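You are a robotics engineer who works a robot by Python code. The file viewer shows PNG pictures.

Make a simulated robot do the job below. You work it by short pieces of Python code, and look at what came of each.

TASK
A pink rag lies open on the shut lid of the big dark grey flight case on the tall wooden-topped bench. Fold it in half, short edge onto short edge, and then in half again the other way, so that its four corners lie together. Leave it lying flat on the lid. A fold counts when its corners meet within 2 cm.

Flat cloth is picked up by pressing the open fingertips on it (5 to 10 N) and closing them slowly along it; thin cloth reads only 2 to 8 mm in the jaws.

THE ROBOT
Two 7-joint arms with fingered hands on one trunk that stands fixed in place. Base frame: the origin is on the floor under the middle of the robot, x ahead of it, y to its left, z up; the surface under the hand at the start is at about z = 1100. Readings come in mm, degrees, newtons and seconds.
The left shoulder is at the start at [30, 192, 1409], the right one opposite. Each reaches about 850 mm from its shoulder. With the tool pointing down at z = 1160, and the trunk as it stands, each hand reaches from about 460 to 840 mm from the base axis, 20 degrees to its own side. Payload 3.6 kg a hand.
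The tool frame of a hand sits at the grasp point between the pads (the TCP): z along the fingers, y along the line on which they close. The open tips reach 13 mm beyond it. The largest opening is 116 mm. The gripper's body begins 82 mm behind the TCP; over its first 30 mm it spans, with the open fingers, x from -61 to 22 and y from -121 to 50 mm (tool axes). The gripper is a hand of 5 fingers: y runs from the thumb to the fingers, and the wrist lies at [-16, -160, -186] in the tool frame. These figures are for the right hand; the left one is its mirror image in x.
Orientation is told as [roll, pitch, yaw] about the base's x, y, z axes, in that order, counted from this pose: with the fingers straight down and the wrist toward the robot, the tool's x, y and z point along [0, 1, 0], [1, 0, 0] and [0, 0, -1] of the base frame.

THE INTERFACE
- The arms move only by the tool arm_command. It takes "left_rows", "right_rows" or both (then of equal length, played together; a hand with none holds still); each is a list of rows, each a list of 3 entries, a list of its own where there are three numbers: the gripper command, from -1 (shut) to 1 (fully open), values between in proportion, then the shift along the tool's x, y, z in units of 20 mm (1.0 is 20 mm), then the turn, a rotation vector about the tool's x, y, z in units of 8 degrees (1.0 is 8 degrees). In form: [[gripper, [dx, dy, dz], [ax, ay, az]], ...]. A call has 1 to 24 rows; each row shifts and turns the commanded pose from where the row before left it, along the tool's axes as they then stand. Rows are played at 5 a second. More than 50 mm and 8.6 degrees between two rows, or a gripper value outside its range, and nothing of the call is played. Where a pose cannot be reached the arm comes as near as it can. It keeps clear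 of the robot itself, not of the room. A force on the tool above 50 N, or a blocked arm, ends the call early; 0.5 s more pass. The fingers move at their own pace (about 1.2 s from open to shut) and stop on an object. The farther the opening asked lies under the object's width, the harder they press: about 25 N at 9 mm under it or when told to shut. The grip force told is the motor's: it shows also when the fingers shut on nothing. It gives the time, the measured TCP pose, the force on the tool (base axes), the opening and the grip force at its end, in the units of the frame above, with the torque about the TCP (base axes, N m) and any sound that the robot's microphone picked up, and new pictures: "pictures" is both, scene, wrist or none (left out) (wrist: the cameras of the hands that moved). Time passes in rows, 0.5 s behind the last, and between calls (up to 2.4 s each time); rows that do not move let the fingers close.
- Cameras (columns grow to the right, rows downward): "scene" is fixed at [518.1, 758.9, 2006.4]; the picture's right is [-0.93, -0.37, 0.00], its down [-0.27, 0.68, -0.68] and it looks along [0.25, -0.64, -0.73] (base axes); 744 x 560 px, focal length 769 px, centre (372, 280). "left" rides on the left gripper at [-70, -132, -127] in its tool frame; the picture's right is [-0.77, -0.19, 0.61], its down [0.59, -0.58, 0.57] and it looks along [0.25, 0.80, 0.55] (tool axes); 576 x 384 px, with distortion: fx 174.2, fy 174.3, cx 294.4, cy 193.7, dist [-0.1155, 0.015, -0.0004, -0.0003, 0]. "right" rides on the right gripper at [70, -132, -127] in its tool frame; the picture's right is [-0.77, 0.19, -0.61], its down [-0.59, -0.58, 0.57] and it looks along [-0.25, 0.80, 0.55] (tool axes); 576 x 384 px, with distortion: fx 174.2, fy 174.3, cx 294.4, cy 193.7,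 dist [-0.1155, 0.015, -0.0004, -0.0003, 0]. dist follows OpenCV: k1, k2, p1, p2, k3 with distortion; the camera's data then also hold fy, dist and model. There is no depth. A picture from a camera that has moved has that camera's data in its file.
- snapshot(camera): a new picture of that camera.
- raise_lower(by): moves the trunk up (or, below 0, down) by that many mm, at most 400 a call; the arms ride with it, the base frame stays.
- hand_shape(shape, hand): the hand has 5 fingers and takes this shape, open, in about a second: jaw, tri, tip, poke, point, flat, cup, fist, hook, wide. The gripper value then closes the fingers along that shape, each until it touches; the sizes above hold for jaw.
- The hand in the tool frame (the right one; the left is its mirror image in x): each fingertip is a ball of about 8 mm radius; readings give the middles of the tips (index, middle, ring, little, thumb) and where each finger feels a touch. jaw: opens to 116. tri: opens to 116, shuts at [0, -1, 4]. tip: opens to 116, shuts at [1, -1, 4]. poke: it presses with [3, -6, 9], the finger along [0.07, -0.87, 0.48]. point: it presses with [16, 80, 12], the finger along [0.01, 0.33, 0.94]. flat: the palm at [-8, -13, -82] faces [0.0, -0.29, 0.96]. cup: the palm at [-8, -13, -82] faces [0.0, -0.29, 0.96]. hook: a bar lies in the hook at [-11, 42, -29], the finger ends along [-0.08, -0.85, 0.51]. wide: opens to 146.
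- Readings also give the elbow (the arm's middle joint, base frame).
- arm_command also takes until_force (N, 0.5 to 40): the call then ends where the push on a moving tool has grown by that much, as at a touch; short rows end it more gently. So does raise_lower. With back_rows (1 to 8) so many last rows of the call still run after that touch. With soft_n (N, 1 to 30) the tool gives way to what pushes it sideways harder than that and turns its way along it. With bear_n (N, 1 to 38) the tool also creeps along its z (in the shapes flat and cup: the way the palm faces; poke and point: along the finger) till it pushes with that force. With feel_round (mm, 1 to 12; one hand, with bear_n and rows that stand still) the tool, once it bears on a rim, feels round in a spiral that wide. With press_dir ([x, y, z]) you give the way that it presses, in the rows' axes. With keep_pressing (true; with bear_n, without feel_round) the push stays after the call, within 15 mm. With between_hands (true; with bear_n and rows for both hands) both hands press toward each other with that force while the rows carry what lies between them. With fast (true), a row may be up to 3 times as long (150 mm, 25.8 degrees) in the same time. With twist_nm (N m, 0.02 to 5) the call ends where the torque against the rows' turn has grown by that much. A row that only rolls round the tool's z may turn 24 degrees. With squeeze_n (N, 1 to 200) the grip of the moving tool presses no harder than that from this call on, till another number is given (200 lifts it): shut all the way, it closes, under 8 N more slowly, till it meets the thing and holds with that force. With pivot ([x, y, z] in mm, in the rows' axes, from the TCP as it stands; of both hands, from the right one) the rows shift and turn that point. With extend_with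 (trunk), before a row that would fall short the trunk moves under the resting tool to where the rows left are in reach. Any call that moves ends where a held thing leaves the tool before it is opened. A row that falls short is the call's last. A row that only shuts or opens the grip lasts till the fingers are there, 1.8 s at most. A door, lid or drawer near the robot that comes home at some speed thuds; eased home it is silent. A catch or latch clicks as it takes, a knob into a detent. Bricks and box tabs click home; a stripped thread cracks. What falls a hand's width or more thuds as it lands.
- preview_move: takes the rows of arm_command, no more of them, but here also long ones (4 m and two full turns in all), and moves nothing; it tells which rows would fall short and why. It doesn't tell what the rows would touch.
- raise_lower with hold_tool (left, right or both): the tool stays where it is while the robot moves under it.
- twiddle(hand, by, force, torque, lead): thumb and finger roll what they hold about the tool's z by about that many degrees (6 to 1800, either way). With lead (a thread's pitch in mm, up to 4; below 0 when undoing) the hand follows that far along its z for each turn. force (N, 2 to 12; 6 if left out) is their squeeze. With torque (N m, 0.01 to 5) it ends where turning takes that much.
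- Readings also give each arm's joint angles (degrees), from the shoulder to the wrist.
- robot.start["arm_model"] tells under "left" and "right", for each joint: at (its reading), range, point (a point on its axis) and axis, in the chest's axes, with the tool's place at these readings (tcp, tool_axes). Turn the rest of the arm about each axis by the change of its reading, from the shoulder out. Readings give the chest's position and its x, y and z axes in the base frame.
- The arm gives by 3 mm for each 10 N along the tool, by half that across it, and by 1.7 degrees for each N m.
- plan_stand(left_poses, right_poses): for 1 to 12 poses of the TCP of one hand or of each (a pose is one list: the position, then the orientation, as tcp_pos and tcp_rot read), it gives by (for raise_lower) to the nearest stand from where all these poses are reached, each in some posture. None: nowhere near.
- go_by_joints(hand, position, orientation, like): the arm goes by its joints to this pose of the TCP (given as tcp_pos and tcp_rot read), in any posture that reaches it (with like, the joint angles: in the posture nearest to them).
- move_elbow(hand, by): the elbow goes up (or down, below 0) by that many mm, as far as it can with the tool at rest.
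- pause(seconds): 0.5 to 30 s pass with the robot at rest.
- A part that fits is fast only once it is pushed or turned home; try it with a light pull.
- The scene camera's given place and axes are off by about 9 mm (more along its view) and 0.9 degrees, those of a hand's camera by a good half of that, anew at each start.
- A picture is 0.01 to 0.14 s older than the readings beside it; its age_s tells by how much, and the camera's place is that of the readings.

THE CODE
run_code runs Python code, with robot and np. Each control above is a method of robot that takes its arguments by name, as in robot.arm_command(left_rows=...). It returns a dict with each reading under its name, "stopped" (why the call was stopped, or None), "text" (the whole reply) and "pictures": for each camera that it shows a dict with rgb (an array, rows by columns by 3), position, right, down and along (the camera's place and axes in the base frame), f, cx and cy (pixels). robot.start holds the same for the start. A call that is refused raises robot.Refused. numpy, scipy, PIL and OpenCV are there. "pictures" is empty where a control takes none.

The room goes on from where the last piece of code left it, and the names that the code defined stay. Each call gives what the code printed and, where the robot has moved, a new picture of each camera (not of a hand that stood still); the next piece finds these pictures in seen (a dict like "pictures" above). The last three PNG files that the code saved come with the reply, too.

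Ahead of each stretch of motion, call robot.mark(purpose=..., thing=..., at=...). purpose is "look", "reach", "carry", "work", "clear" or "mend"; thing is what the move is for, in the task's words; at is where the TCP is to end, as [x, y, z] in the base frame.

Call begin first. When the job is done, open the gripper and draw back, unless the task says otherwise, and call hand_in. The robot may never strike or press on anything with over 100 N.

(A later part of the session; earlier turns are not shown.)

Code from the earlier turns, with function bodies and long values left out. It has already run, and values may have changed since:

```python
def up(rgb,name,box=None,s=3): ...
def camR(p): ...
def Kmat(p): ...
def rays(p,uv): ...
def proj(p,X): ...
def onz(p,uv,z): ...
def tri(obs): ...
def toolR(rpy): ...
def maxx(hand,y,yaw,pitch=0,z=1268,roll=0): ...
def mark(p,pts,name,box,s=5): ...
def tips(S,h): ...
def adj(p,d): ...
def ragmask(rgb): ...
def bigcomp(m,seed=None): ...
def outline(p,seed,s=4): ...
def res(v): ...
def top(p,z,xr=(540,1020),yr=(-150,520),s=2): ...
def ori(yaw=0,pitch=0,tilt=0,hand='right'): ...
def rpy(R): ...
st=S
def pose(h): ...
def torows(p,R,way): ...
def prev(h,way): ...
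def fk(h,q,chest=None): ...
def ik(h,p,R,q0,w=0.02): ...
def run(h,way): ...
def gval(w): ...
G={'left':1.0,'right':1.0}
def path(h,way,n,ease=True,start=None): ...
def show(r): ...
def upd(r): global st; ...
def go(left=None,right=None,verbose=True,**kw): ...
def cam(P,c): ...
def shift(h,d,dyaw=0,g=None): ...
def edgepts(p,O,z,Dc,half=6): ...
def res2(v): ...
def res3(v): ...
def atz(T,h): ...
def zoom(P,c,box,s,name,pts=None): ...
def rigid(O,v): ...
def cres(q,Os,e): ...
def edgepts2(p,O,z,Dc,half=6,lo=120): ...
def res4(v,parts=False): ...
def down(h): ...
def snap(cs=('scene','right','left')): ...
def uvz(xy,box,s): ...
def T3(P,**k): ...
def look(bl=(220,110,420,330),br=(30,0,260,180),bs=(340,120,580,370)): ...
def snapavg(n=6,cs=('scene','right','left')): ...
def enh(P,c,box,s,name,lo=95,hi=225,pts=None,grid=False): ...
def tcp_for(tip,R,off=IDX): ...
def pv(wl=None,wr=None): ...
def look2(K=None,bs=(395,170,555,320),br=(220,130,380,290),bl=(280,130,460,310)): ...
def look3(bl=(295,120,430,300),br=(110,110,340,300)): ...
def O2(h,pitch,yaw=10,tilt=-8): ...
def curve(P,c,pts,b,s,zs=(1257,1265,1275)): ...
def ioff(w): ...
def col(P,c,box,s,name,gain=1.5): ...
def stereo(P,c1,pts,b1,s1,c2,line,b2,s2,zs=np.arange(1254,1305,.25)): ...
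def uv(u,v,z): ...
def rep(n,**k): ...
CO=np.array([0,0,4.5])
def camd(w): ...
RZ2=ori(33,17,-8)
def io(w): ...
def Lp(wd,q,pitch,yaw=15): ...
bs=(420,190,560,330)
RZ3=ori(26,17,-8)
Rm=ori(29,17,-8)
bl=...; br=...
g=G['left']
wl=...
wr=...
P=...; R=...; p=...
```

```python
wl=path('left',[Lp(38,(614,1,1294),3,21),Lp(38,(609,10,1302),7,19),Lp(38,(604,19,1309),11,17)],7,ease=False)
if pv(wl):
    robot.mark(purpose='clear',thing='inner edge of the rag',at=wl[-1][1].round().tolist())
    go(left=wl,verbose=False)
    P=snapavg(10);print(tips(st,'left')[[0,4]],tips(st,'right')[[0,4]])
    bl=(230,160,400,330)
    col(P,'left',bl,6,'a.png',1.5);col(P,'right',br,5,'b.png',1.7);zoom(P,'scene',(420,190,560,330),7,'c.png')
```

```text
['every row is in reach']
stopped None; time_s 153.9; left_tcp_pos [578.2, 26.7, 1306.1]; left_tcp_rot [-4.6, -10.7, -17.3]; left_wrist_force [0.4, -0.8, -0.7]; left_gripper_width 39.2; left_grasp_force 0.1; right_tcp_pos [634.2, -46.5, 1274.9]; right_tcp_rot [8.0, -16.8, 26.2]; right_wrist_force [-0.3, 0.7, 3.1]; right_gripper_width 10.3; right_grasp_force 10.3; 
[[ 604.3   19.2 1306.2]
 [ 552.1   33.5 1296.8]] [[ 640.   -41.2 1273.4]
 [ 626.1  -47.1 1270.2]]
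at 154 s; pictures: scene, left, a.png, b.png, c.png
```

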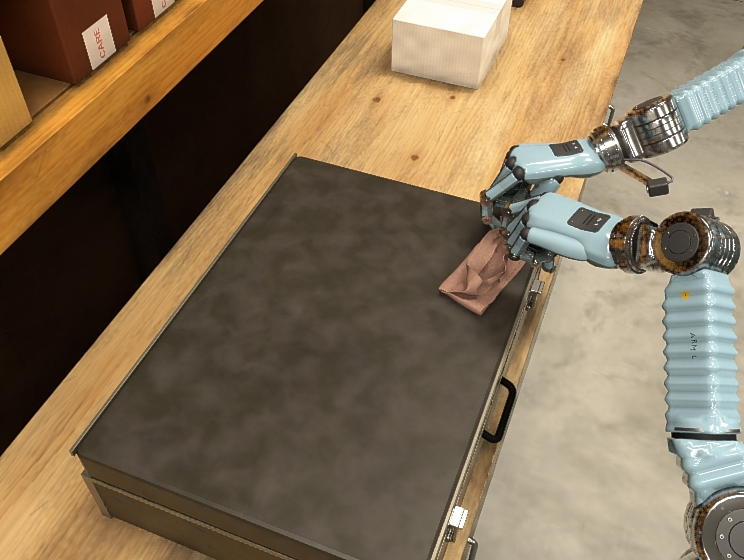

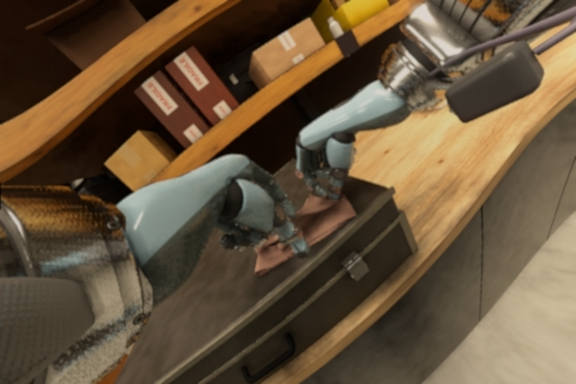

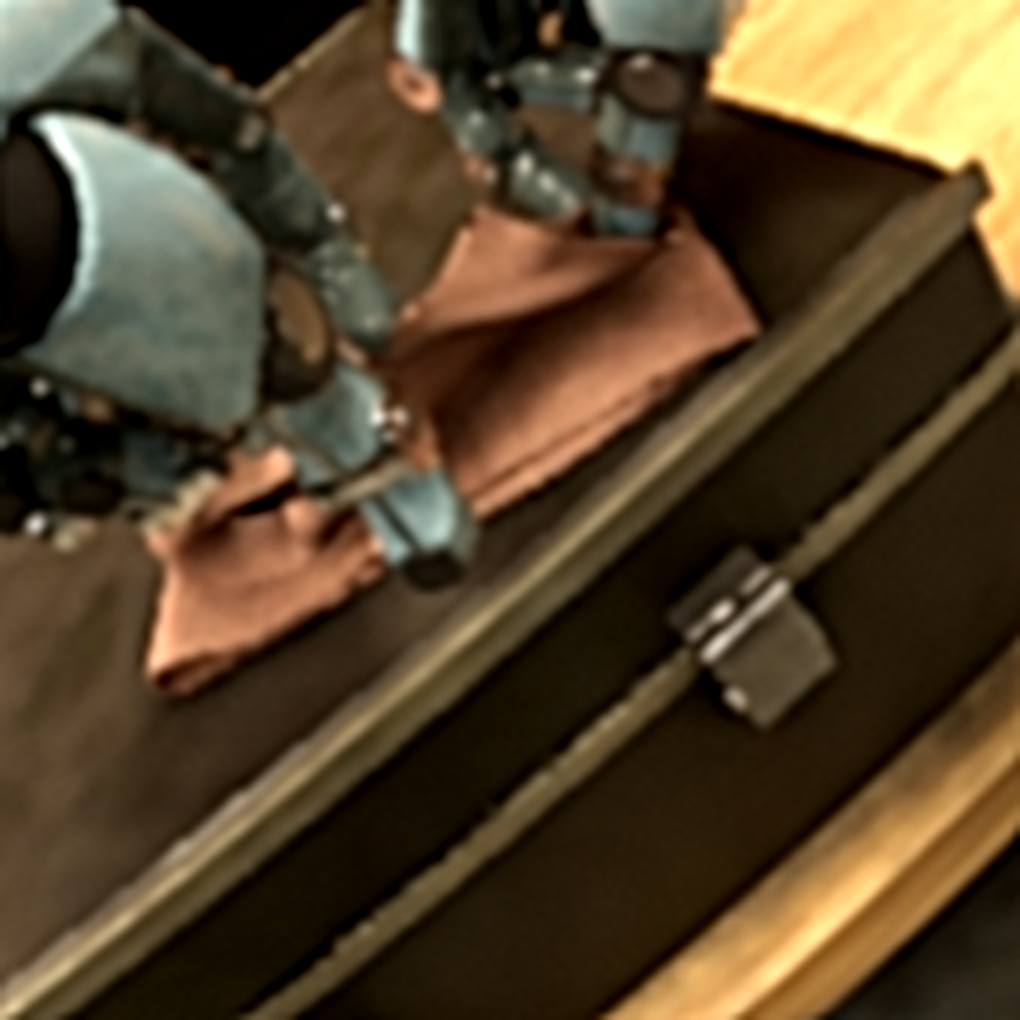

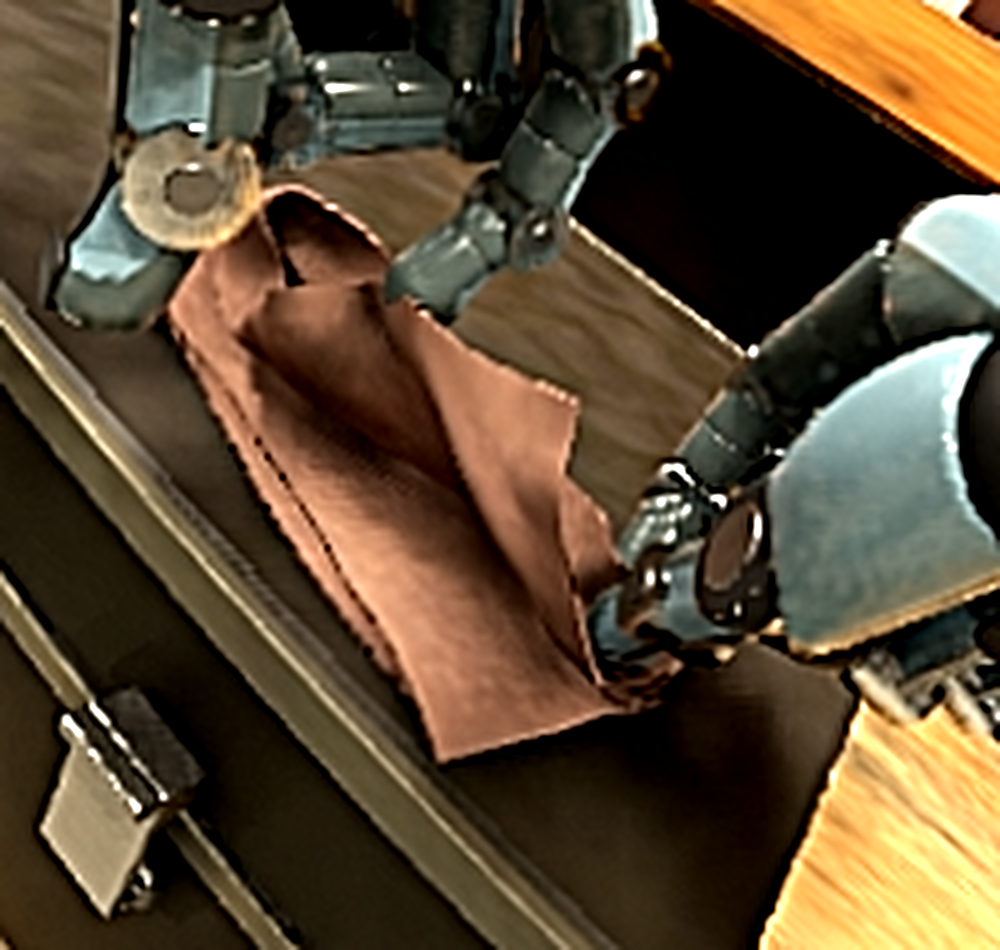

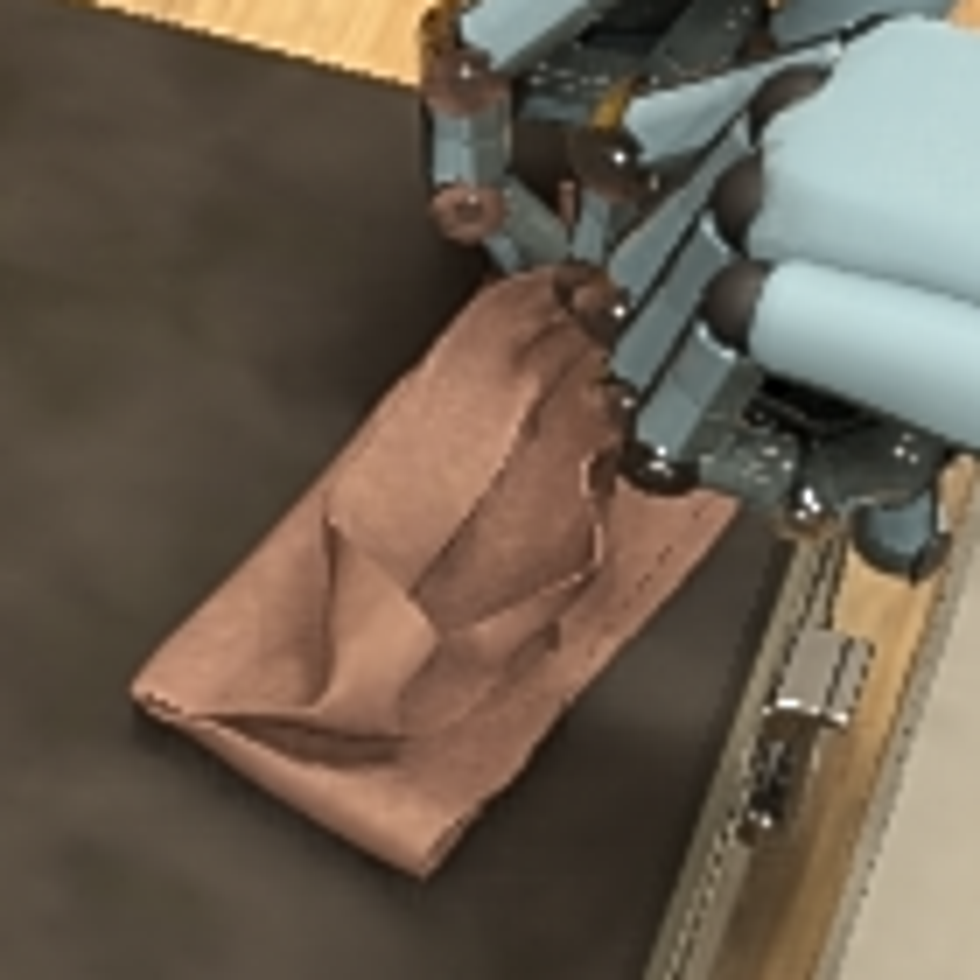

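```python
def Lq(wd,q,pitch,yaw,tilt):
    R_=O2('left',pitch,yaw,tilt);return (gval(wd),tcp_for(q,R_,io(wd)),R_)
wl=path('left',[Lq(38,(606,18,1312),16,13,-14),Lq(38,(608,20,1319),20,9,-22),Lq(38,(608,25,1325),20,9,-22)],7,ease=False)
if pv(wl):
    robot.mark(purpose='clear',thing='inner edge of the rag',at=wl[-1][1].round().tolist())
    go(left=wl,verbose=False)
    P=snapavg(10);print(tips(st,'left')[[0,4]],tips(st,'right')[[0,4]])
    bl=(230,170,410,340)
    col(P,'left',bl,6,'a.png',1.5);col(P,'right',br,5,'b.png',1.7);zoom(P,'scene',(420,190,560,330),7,'c.png')
```

```text
['every row is in reach']
stopped None; time_s 155.9; left_tcp_pos [582.4, 33.1, 1322.9]; left_tcp_rot [-22.1, -20.2, -9.0]; left_wrist_force [-0.6, 0.1, -1.0]; left_gripper_width 38.2; left_grasp_force 0.2; right_tcp_pos [634.2, -47.5, 1272.8]; right_tcp_rot [7.9, -16.8, 26.2]; right_wrist_force [-0.2, 0.0, 3.1]; right_gripper_width 10.3; right_grasp_force 9.7; 
[[ 607.4   28.4 1329. ]
 [ 557.1   34.7 1309.8]] [[ 640.   -42.2 1271.3]
 [ 626.2  -48.1 1268.1]]
at 156 s; pictures: scene, left, a.png, b.png, c.png
```

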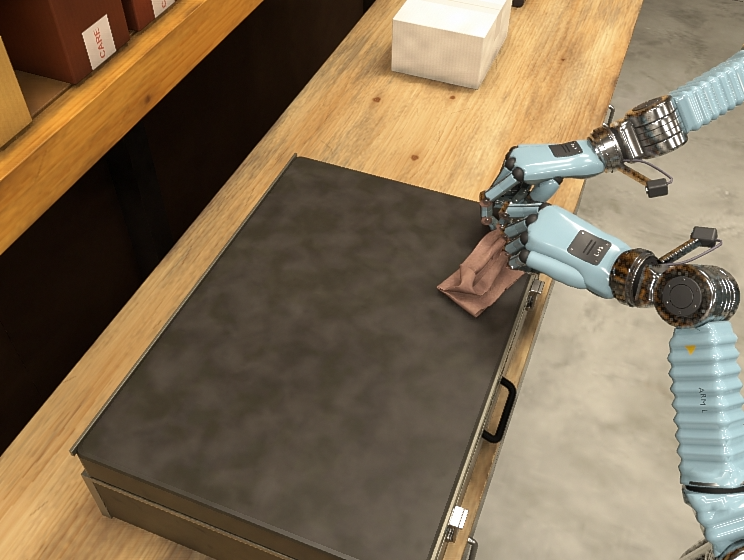

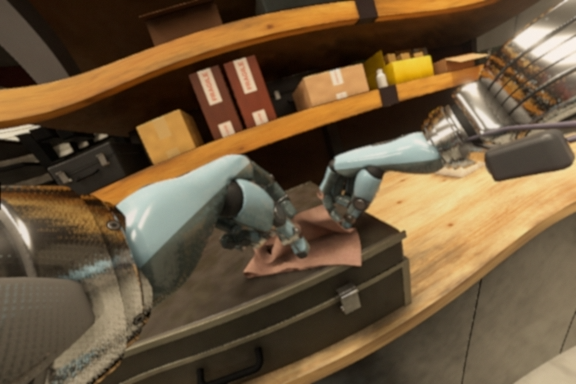

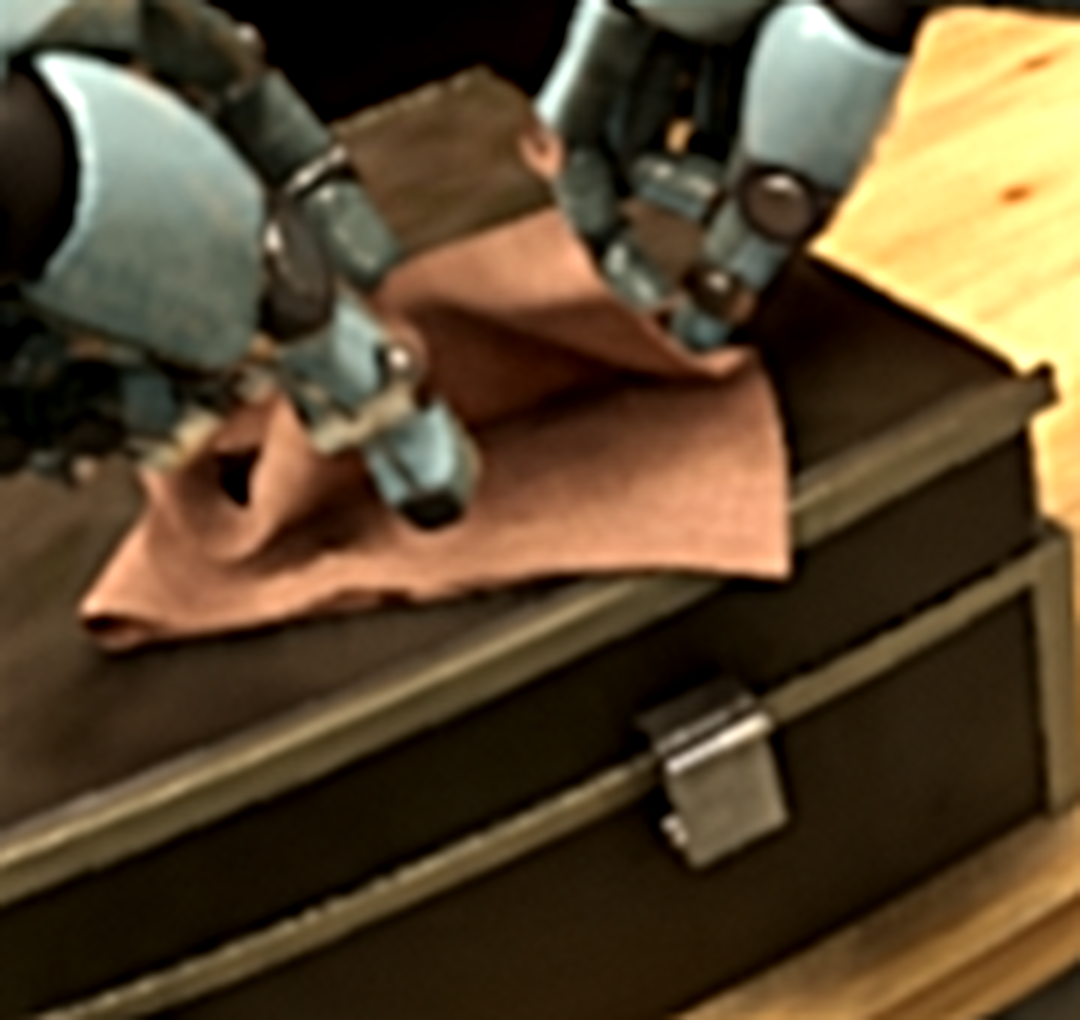

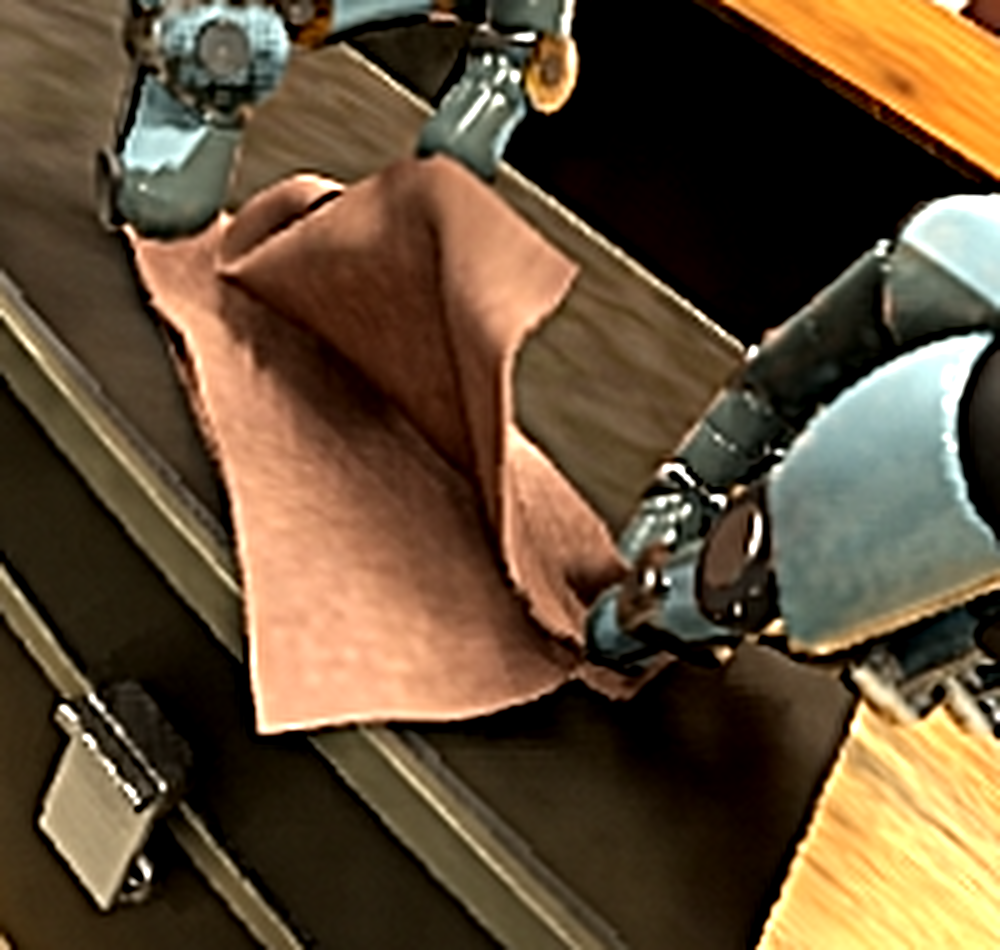

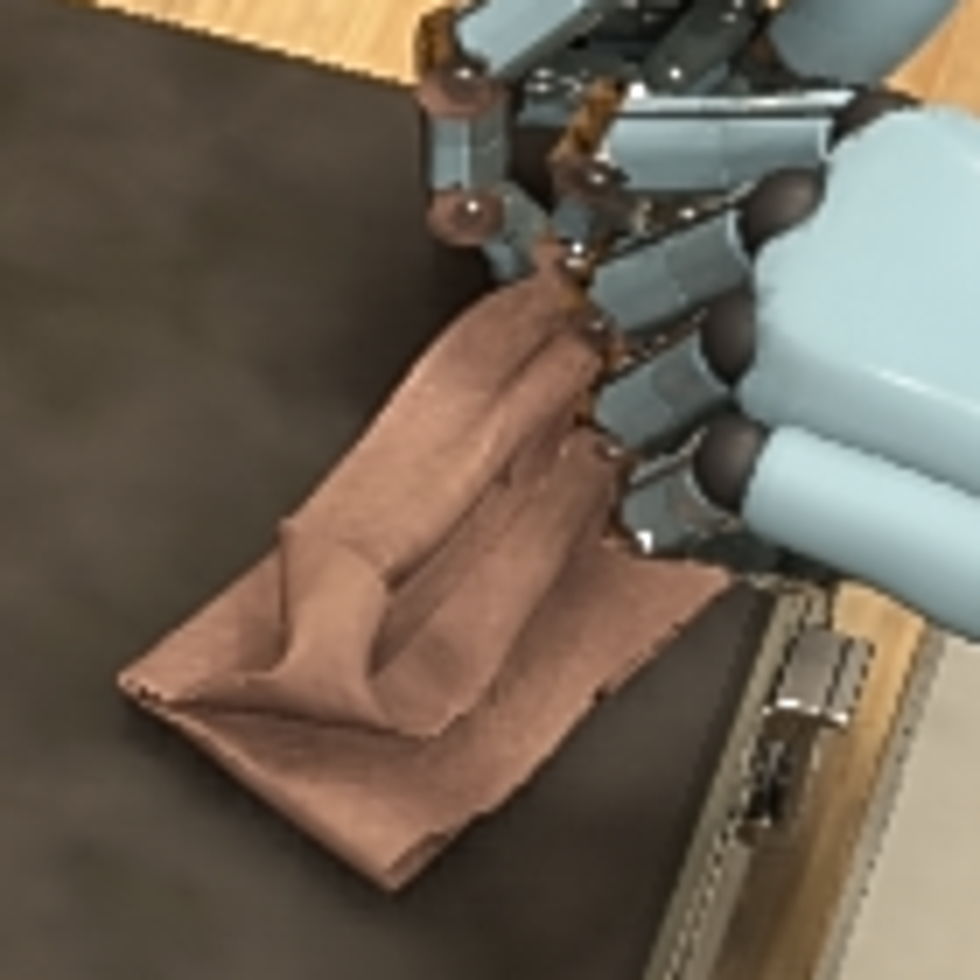

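```python
P=snapavg(12);bs=(420,190,560,330)
rep('inner near corner',left=((790,578),bl,6),right=((258,732),br,5))
rep('inner far corner',left=((553,208),bl,6),right=((578,268),br,5))
rep('inner short edge low',left=((753,352),bl,6),right=((580,672),br,5))
rep('handle',left=((385,283),bl,6),right=((435,157),br,5))
rep('near L',left=((100,635),bl,6),scene=((392,888),bs,7))
curve(P,'scene',[(120,682),(392,888),(500,800),(610,690),(730,578),(385,590),(285,522),(435,735)],bs,7,zs=(1258,1266,1275,1290,1305))
curve(P,'left',[(790,578),(640,572),(500,588),(380,605),(250,632),(120,650)],bl,6,zs=(1258,1262,1266))
col(P,'right',(185,135,320,265),8,'a.png',1.7);col(P,'scene',(425,205,535,325),8,'b.png',1.4)
```

```text
inner near corner [ 555.   -25.6 1252.4] 1.4 u,v 523.1 -186.5
inner far corner [ 596.3  -12.6 1328.7] 0.0 u,v 566.4 -186.1
inner short edge low [ 602.3  -51.4 1269.7] 0.5 u,v 560.8 -225.0
handle [ 600.9   25.4 1326.7] 0.7 u,v 581.9 -151.1
near L [ 621.6  120.7 1257.9] 0.7 u,v 629.5 -66.1
scene (120, 682) [array([ 684.7,   91.3, 1258. ]), array([ 682.9,   98.5, 1266. ]), array([ 680.9,  106.5, 1275. ]), array([ 677.5,  120. , 1290. ]), array([ 674.1,  133.5, 1305. ])]
scene (392, 888) [array([ 620.9,  121.8, 1258. ]), array([ 619.8,  128.7, 1266. ]), array([ 618.5,  136.4, 1275. ]), array([ 616.3,  149.3, 1290. ]), array([ 614.2,  162.1, 1305. ])]
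scene (500, 800) [array([ 608.1,   93. , 1258. ]), array([ 607.1,  100.2, 1266. ]), array([ 606. ,  108.2, 1275. ]), array([ 604.1,  121.6, 1290. ]), array([ 602.2,  135.1, 1305. ])]
scene (610, 690) [array([ 596. ,   57.5, 1258. ]), array([ 595.1,   65.1, 1266. ]), array([ 594.2,   73.5, 1275. ]), array([ 592.5,   87.7, 1290. ]), array([ 590.8,  101.8, 1305. ])]
scene (730, 578) [array([ 581.8,   19.4, 1258. ]), array([ 581.1,   27.3, 1266. ]), array([ 580.2,   36.3, 1275. ]), array([ 578.8,   51.1, 1290. ]), array([ 577.5,   66. , 1305. ])]
scene (385, 590) [array([ 644.1,   48.3, 1258. ]), array([ 642.7,   55.9, 1266. ]), array([ 641.1,   64.5, 1275. ]), array([ 638.5,   78.8, 1290. ]), array([ 635.9,   93.1, 1305. ])]
scene (285, 522) [array([ 667.9,   37.8, 1258. ]), array([ 666.3,   45.5, 1266. ]), array([ 664.4,   54.2, 1275. ]), array([ 661.4,   68.7, 1290. ]), array([ 658.3,   83.2, 1305. ])]
scene (435, 735) [array([ 624.2,   81.6, 1258. ]), array([ 623. ,   88.9, 1266. ]), array([ 621.7,   97.1, 1275. ]), array([ 619.5,  110.7, 1290. ]), array([ 617.3,  124.4, 1305. ])]
left (790, 578) [array([ 548. ,  -23.1, 1258. ]), array([ 544.2,  -21.4, 1262. ]), array([ 540.5,  -19.8, 1266. ])]
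left (640, 572) [array([ 567.3,    0.3, 1258. ]), array([ 563.1,    1.4, 1262. ]), array([ 558.9,    2.4, 1266. ])]
left (500, 588) [array([ 580.9,   27.5, 1258. ]), array([ 576.4,   27.9, 1262. ]), array([ 571.8,   28.2, 1266. ])]
left (380, 605) [array([ 592. ,   52.9, 1258. ]), array([ 587.2,   52.7, 1262. ]), array([ 582.3,   52.4, 1266. ])]
left (250, 632) [array([ 601.5,   83. , 1258. ]), array([ 596.4,   81.9, 1262. ]), array([ 591.4,   80.9, 1266. ])]
left (120, 650) [array([ 614.2,  115. , 1258. ]), array([ 608.8,  113.2, 1262. ]), array([ 603.4,  111.3, 1266. ])]
at 156 s; pictures: a.png, b.png
```

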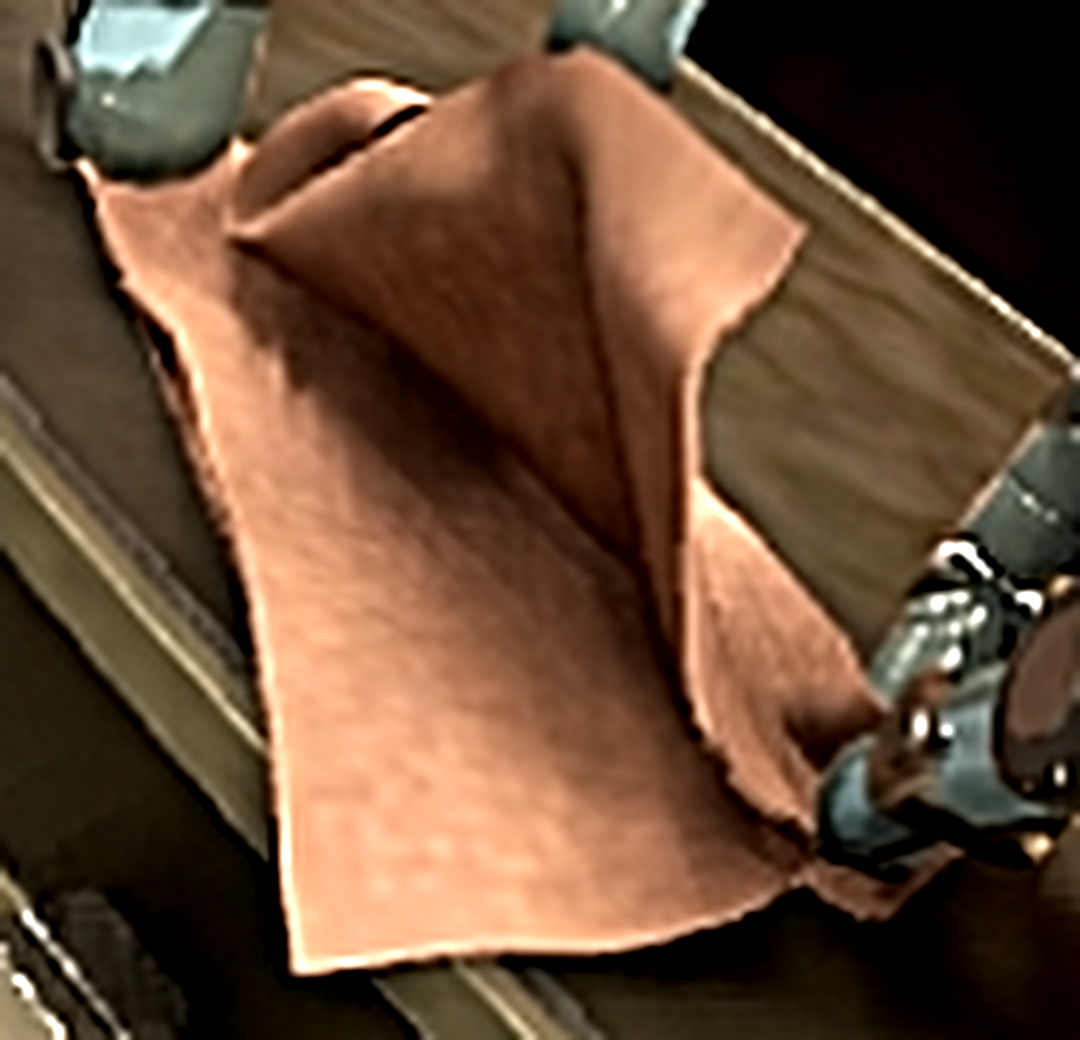

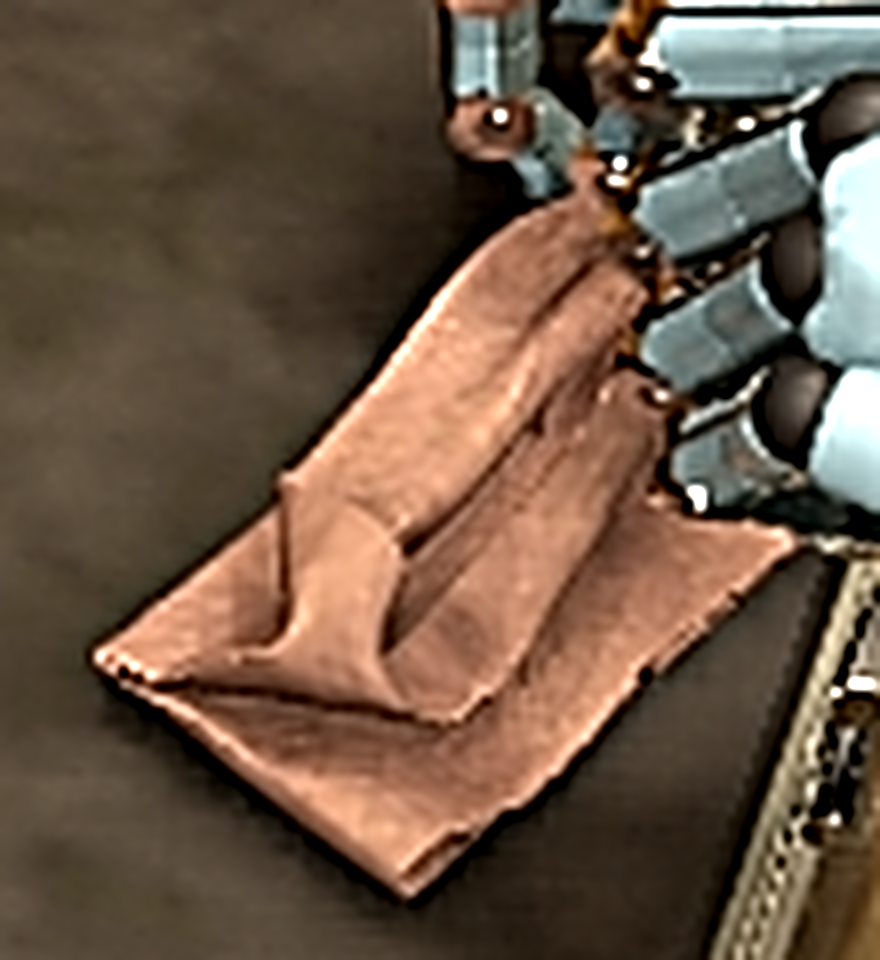

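```python
print(CO, G)
P=snapavg(3)
from PIL import Image
for c in ['scene','left','right']:
    im=Image.fromarray(np.clip(P[c]['rgb'],0,255).astype(np.uint8))
    im=im.resize((im.width*2,im.height*2),Image.LANCZOS); im.save(f'/tmp/{c}_now.png')
```

```text
[0.  0.  4.5] {'left': np.float64(-0.3448275862068966), 'right': -1}
at 156 s; pictures: scene_now.png, left_now.png, right_now.png
```

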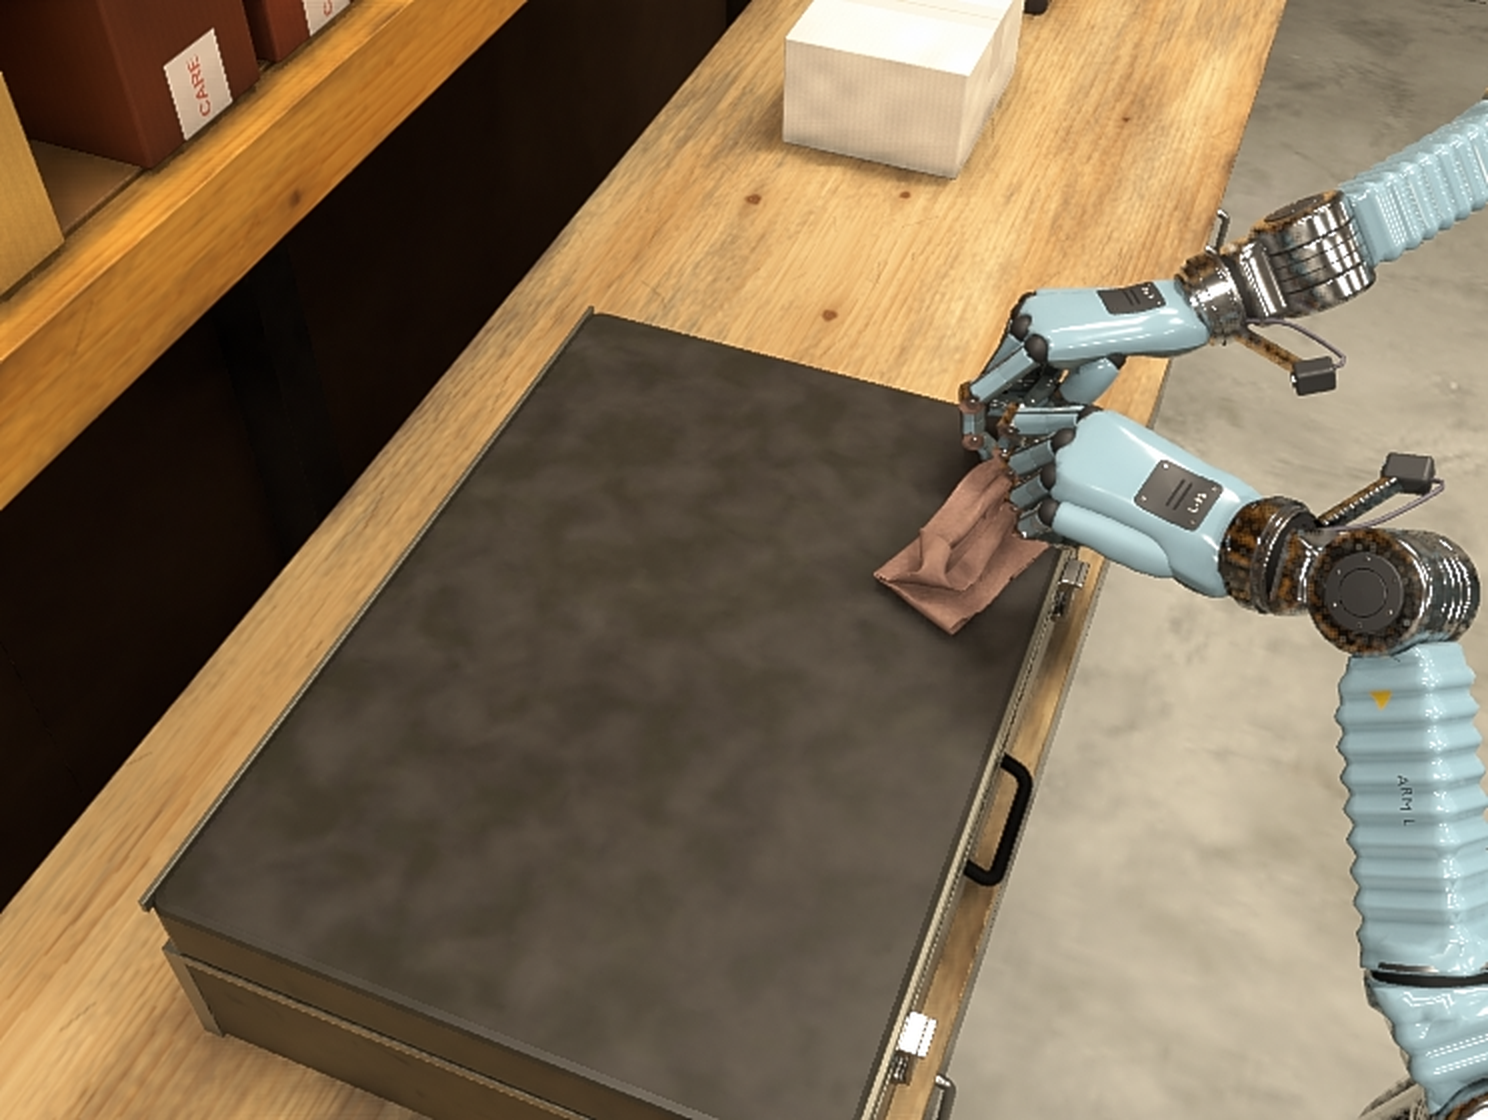

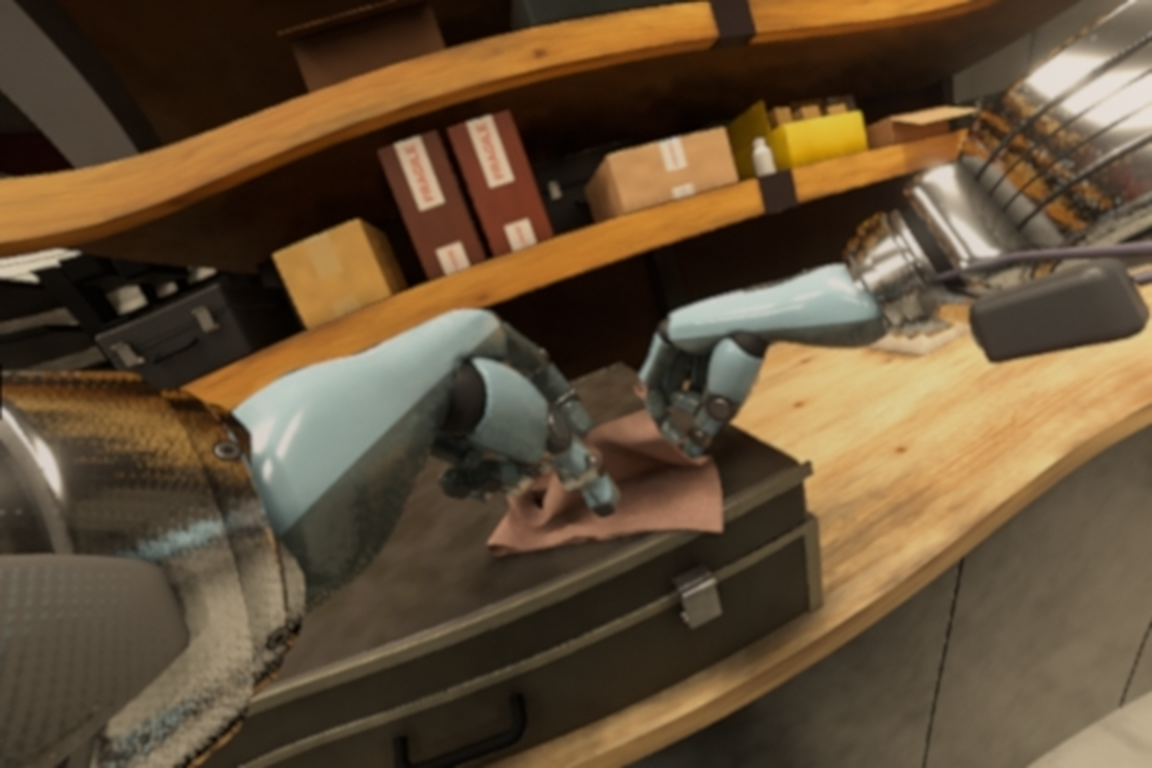

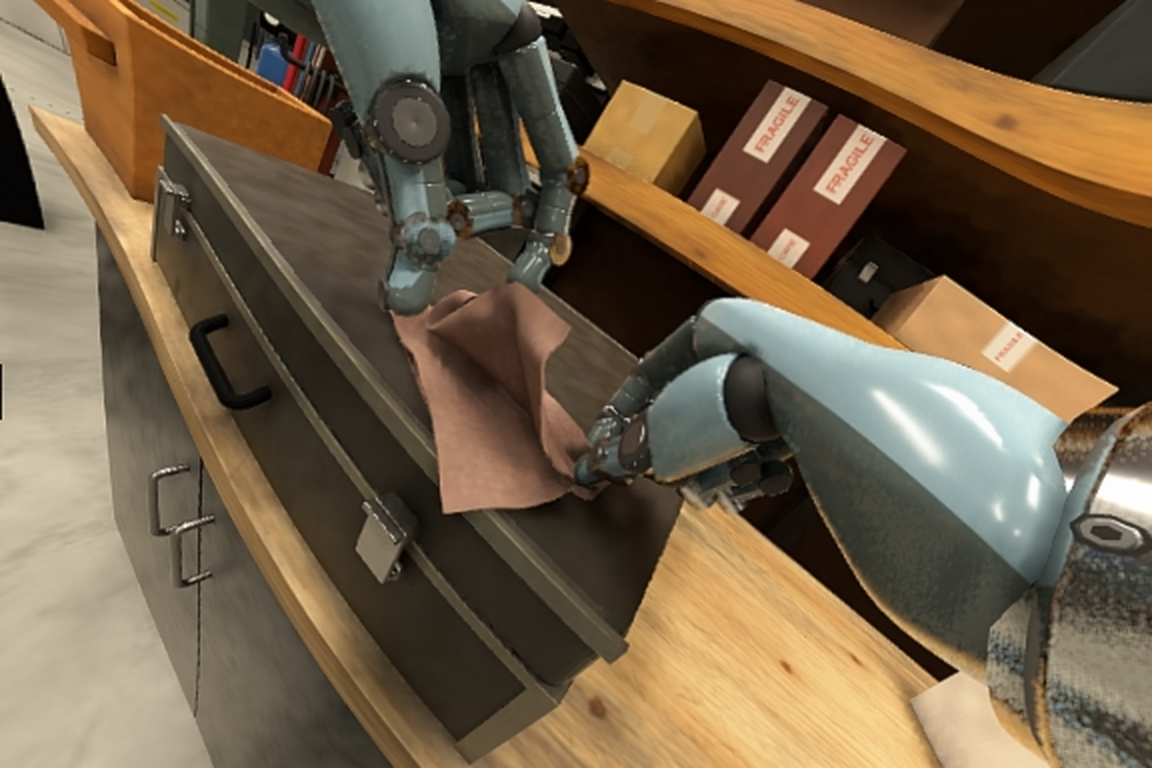

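```python
P=snapavg(6)
col(P,'left',bl,6,'/tmp/l.png');col(P,'right',br,5,'/tmp/r.png');col(P,'scene',bs,7,'/tmp/s.png')
print(pose('left')[0],pose('right')[0]);print(tips(st,'left').round(1));print(tips(st,'right').round(1))
print(st['text'])
```

```text
[ 582.4   33.1 1322.9] [ 634.2  -47.5 1272.8]
[[ 607.4   28.4 1329. ]
 [ 557.3   61.4 1349.4]
 [ 551.5   81.3 1349.5]
 [ 550.6   96.5 1352.5]
 [ 557.1   34.7 1309.8]]
[[ 640.   -42.2 1271.3]
 [ 614.1  -75.3 1315.6]
 [ 611.9  -97.7 1323.9]
 [ 615.2 -109.5 1327.7]
 [ 626.2  -48.1 1268.1]]
time_s: 155.9
left_tcp_pos: [582.4, 33.1, 1322.9]
left_tcp_rot: [-22.1, -20.2, -9.0]
left_wrist_force: [-0.6, 0.1, -1.0]
left_moment: [-0.03, -0.02, -0.02]
left_gripper_width: 38.2
left_grasp_force: 0.2
left_shape: tip
left_fingertips: [[0.5, 26.0, 3.1], [9.1, -18.3, -41.4], [25.3, -26.5, -51.4], [37.6, -28.6, -60.7], [-0.9, -28.2, 4.2]]
left_joint angles: [43.6, 37.9, -22.6, 118.8, 29.3, -67.5, 53.7]
left_elbow: [261.0, 343.7, 1256.6]
right_tcp_pos: [634.2, -47.5, 1272.8]
right_tcp_rot: [7.9, -16.8, 26.2]
right_wrist_force: [-0.2, 0.0, 3.1]
right_still pressing with: 4
right_moment: [0.0, 0.05, 0.02]
right_gripper_width: 10.3
right_grasp_force: 9.7
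right_shape: tip
right_fingertips: [[1.7, 6.8, 3.9], [-9.1, -16.6, -51.5], [-26.5, -25.6, -65.4], [-37.8, -26.6, -71.3], [2.7, -8.5, 2.7]]
right_joint angles: [77.7, 62.0, -76.1, 101.0, -137.1, 27.7, -116.0]
right_elbow: [278.1, -393.6, 1439.3]
left joints allow a turn about the tool's z of: [30.0, -50.0]
trunk travel left (down, up): [-601.0, 161.0]
chest position: [2.4, 0.4, 1409.5]
chest axes: [[1.0, 0.0001, -0.0076], [-0.0001, 1.0, 0.0], [0.0076, 0.0, 1.0]]
at 156 s; pictures: l.png, r.png, s.png
```

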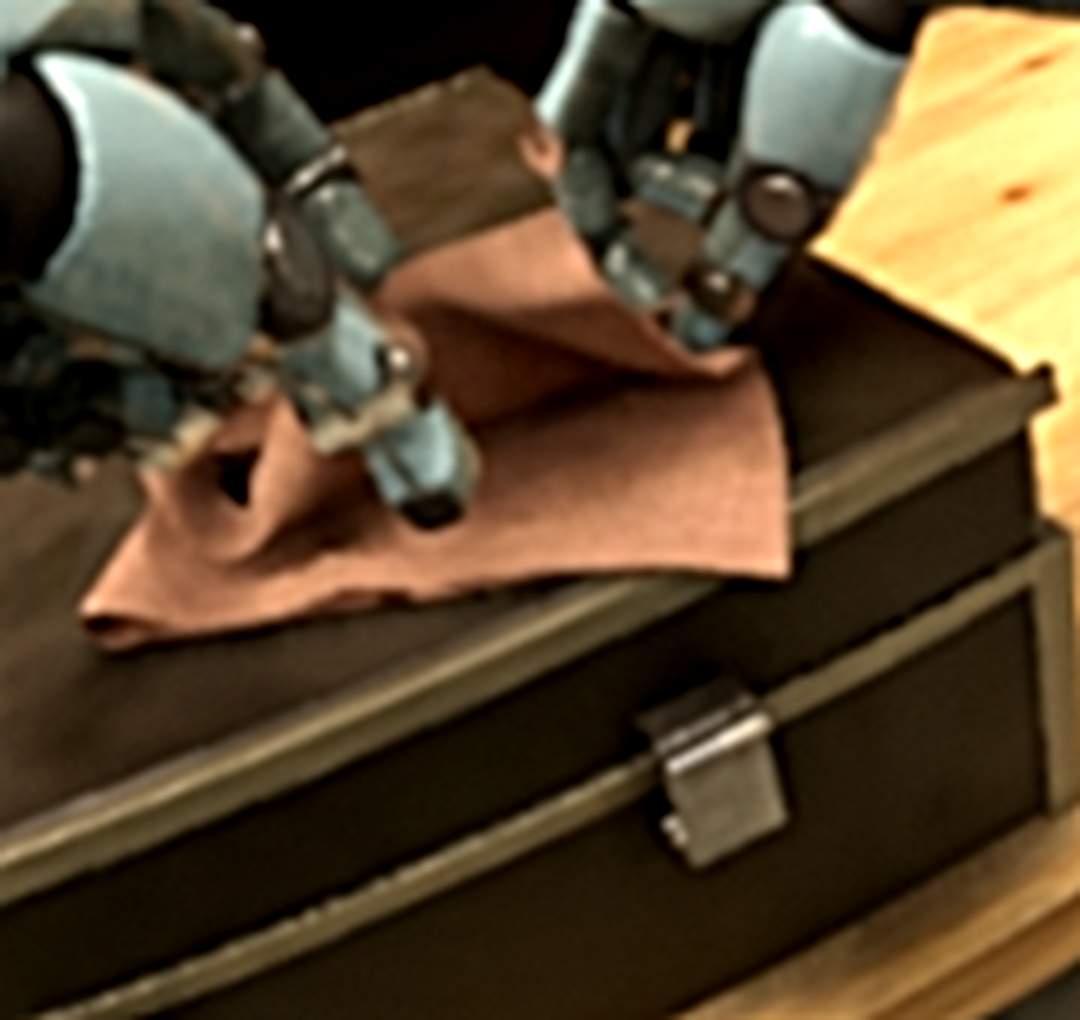

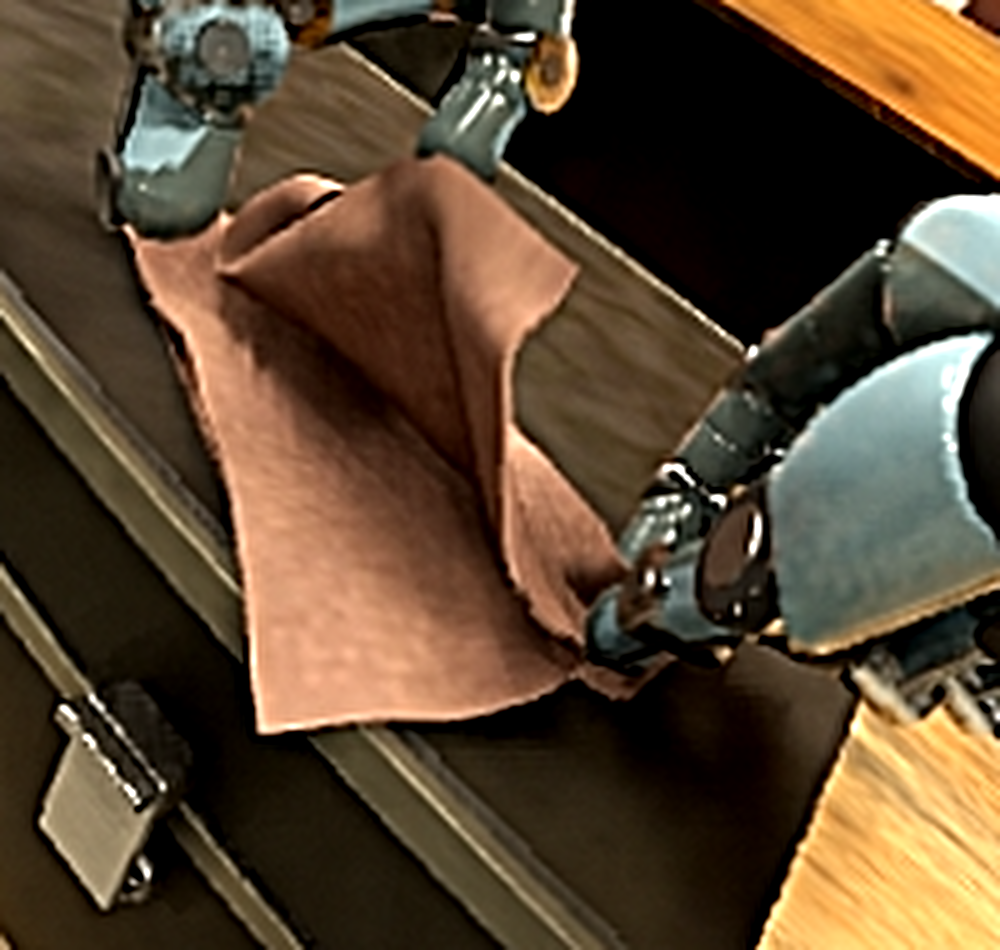

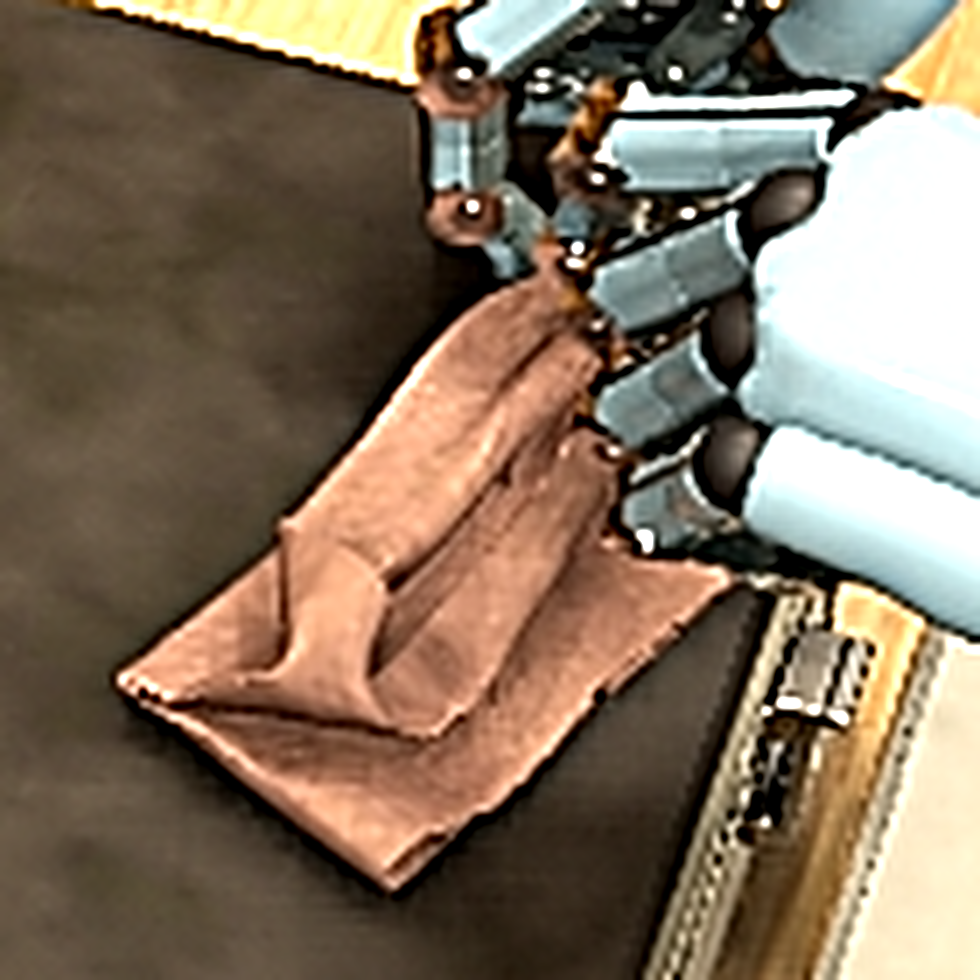

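```python
wr=path('right',[(-1,[644,-48,1296],RZ3),(-1,[674,-51,1297],RZ3),(-1,[692,-53,1279],RZ3)],8)
if pv(wr=wr):
    robot.mark(purpose='mend',thing='pink rag, outer corner drawn back flat',at=[692,-53,1279])
    go(right=wr,verbose=False)
    P=snapavg(6)
    col(P,'left',bl,6,'/tmp/l.png');col(P,'right',(150,100,370,300),5,'/tmp/r.png');col(P,'scene',bs,7,'/tmp/s.png')
```

```text
['every row is in reach']
stopped None; time_s 158.2; left_tcp_pos [582.6, 32.9, 1322.5]; left_tcp_rot [-22.1, -20.2, -9.0]; left_wrist_force [0.2, 0.6, 0.1]; left_gripper_width 38.3; left_grasp_force 0.0; right_tcp_pos [691.2, -53.7, 1277.3]; right_tcp_rot [8.1, -17.1, 26.1]; right_wrist_force [-0.3, -0.2, 0.1]; right_gripper_width 10.2; right_grasp_force 9.6;
at 158 s; pictures: scene, right, l.png, r.png, s.png
```

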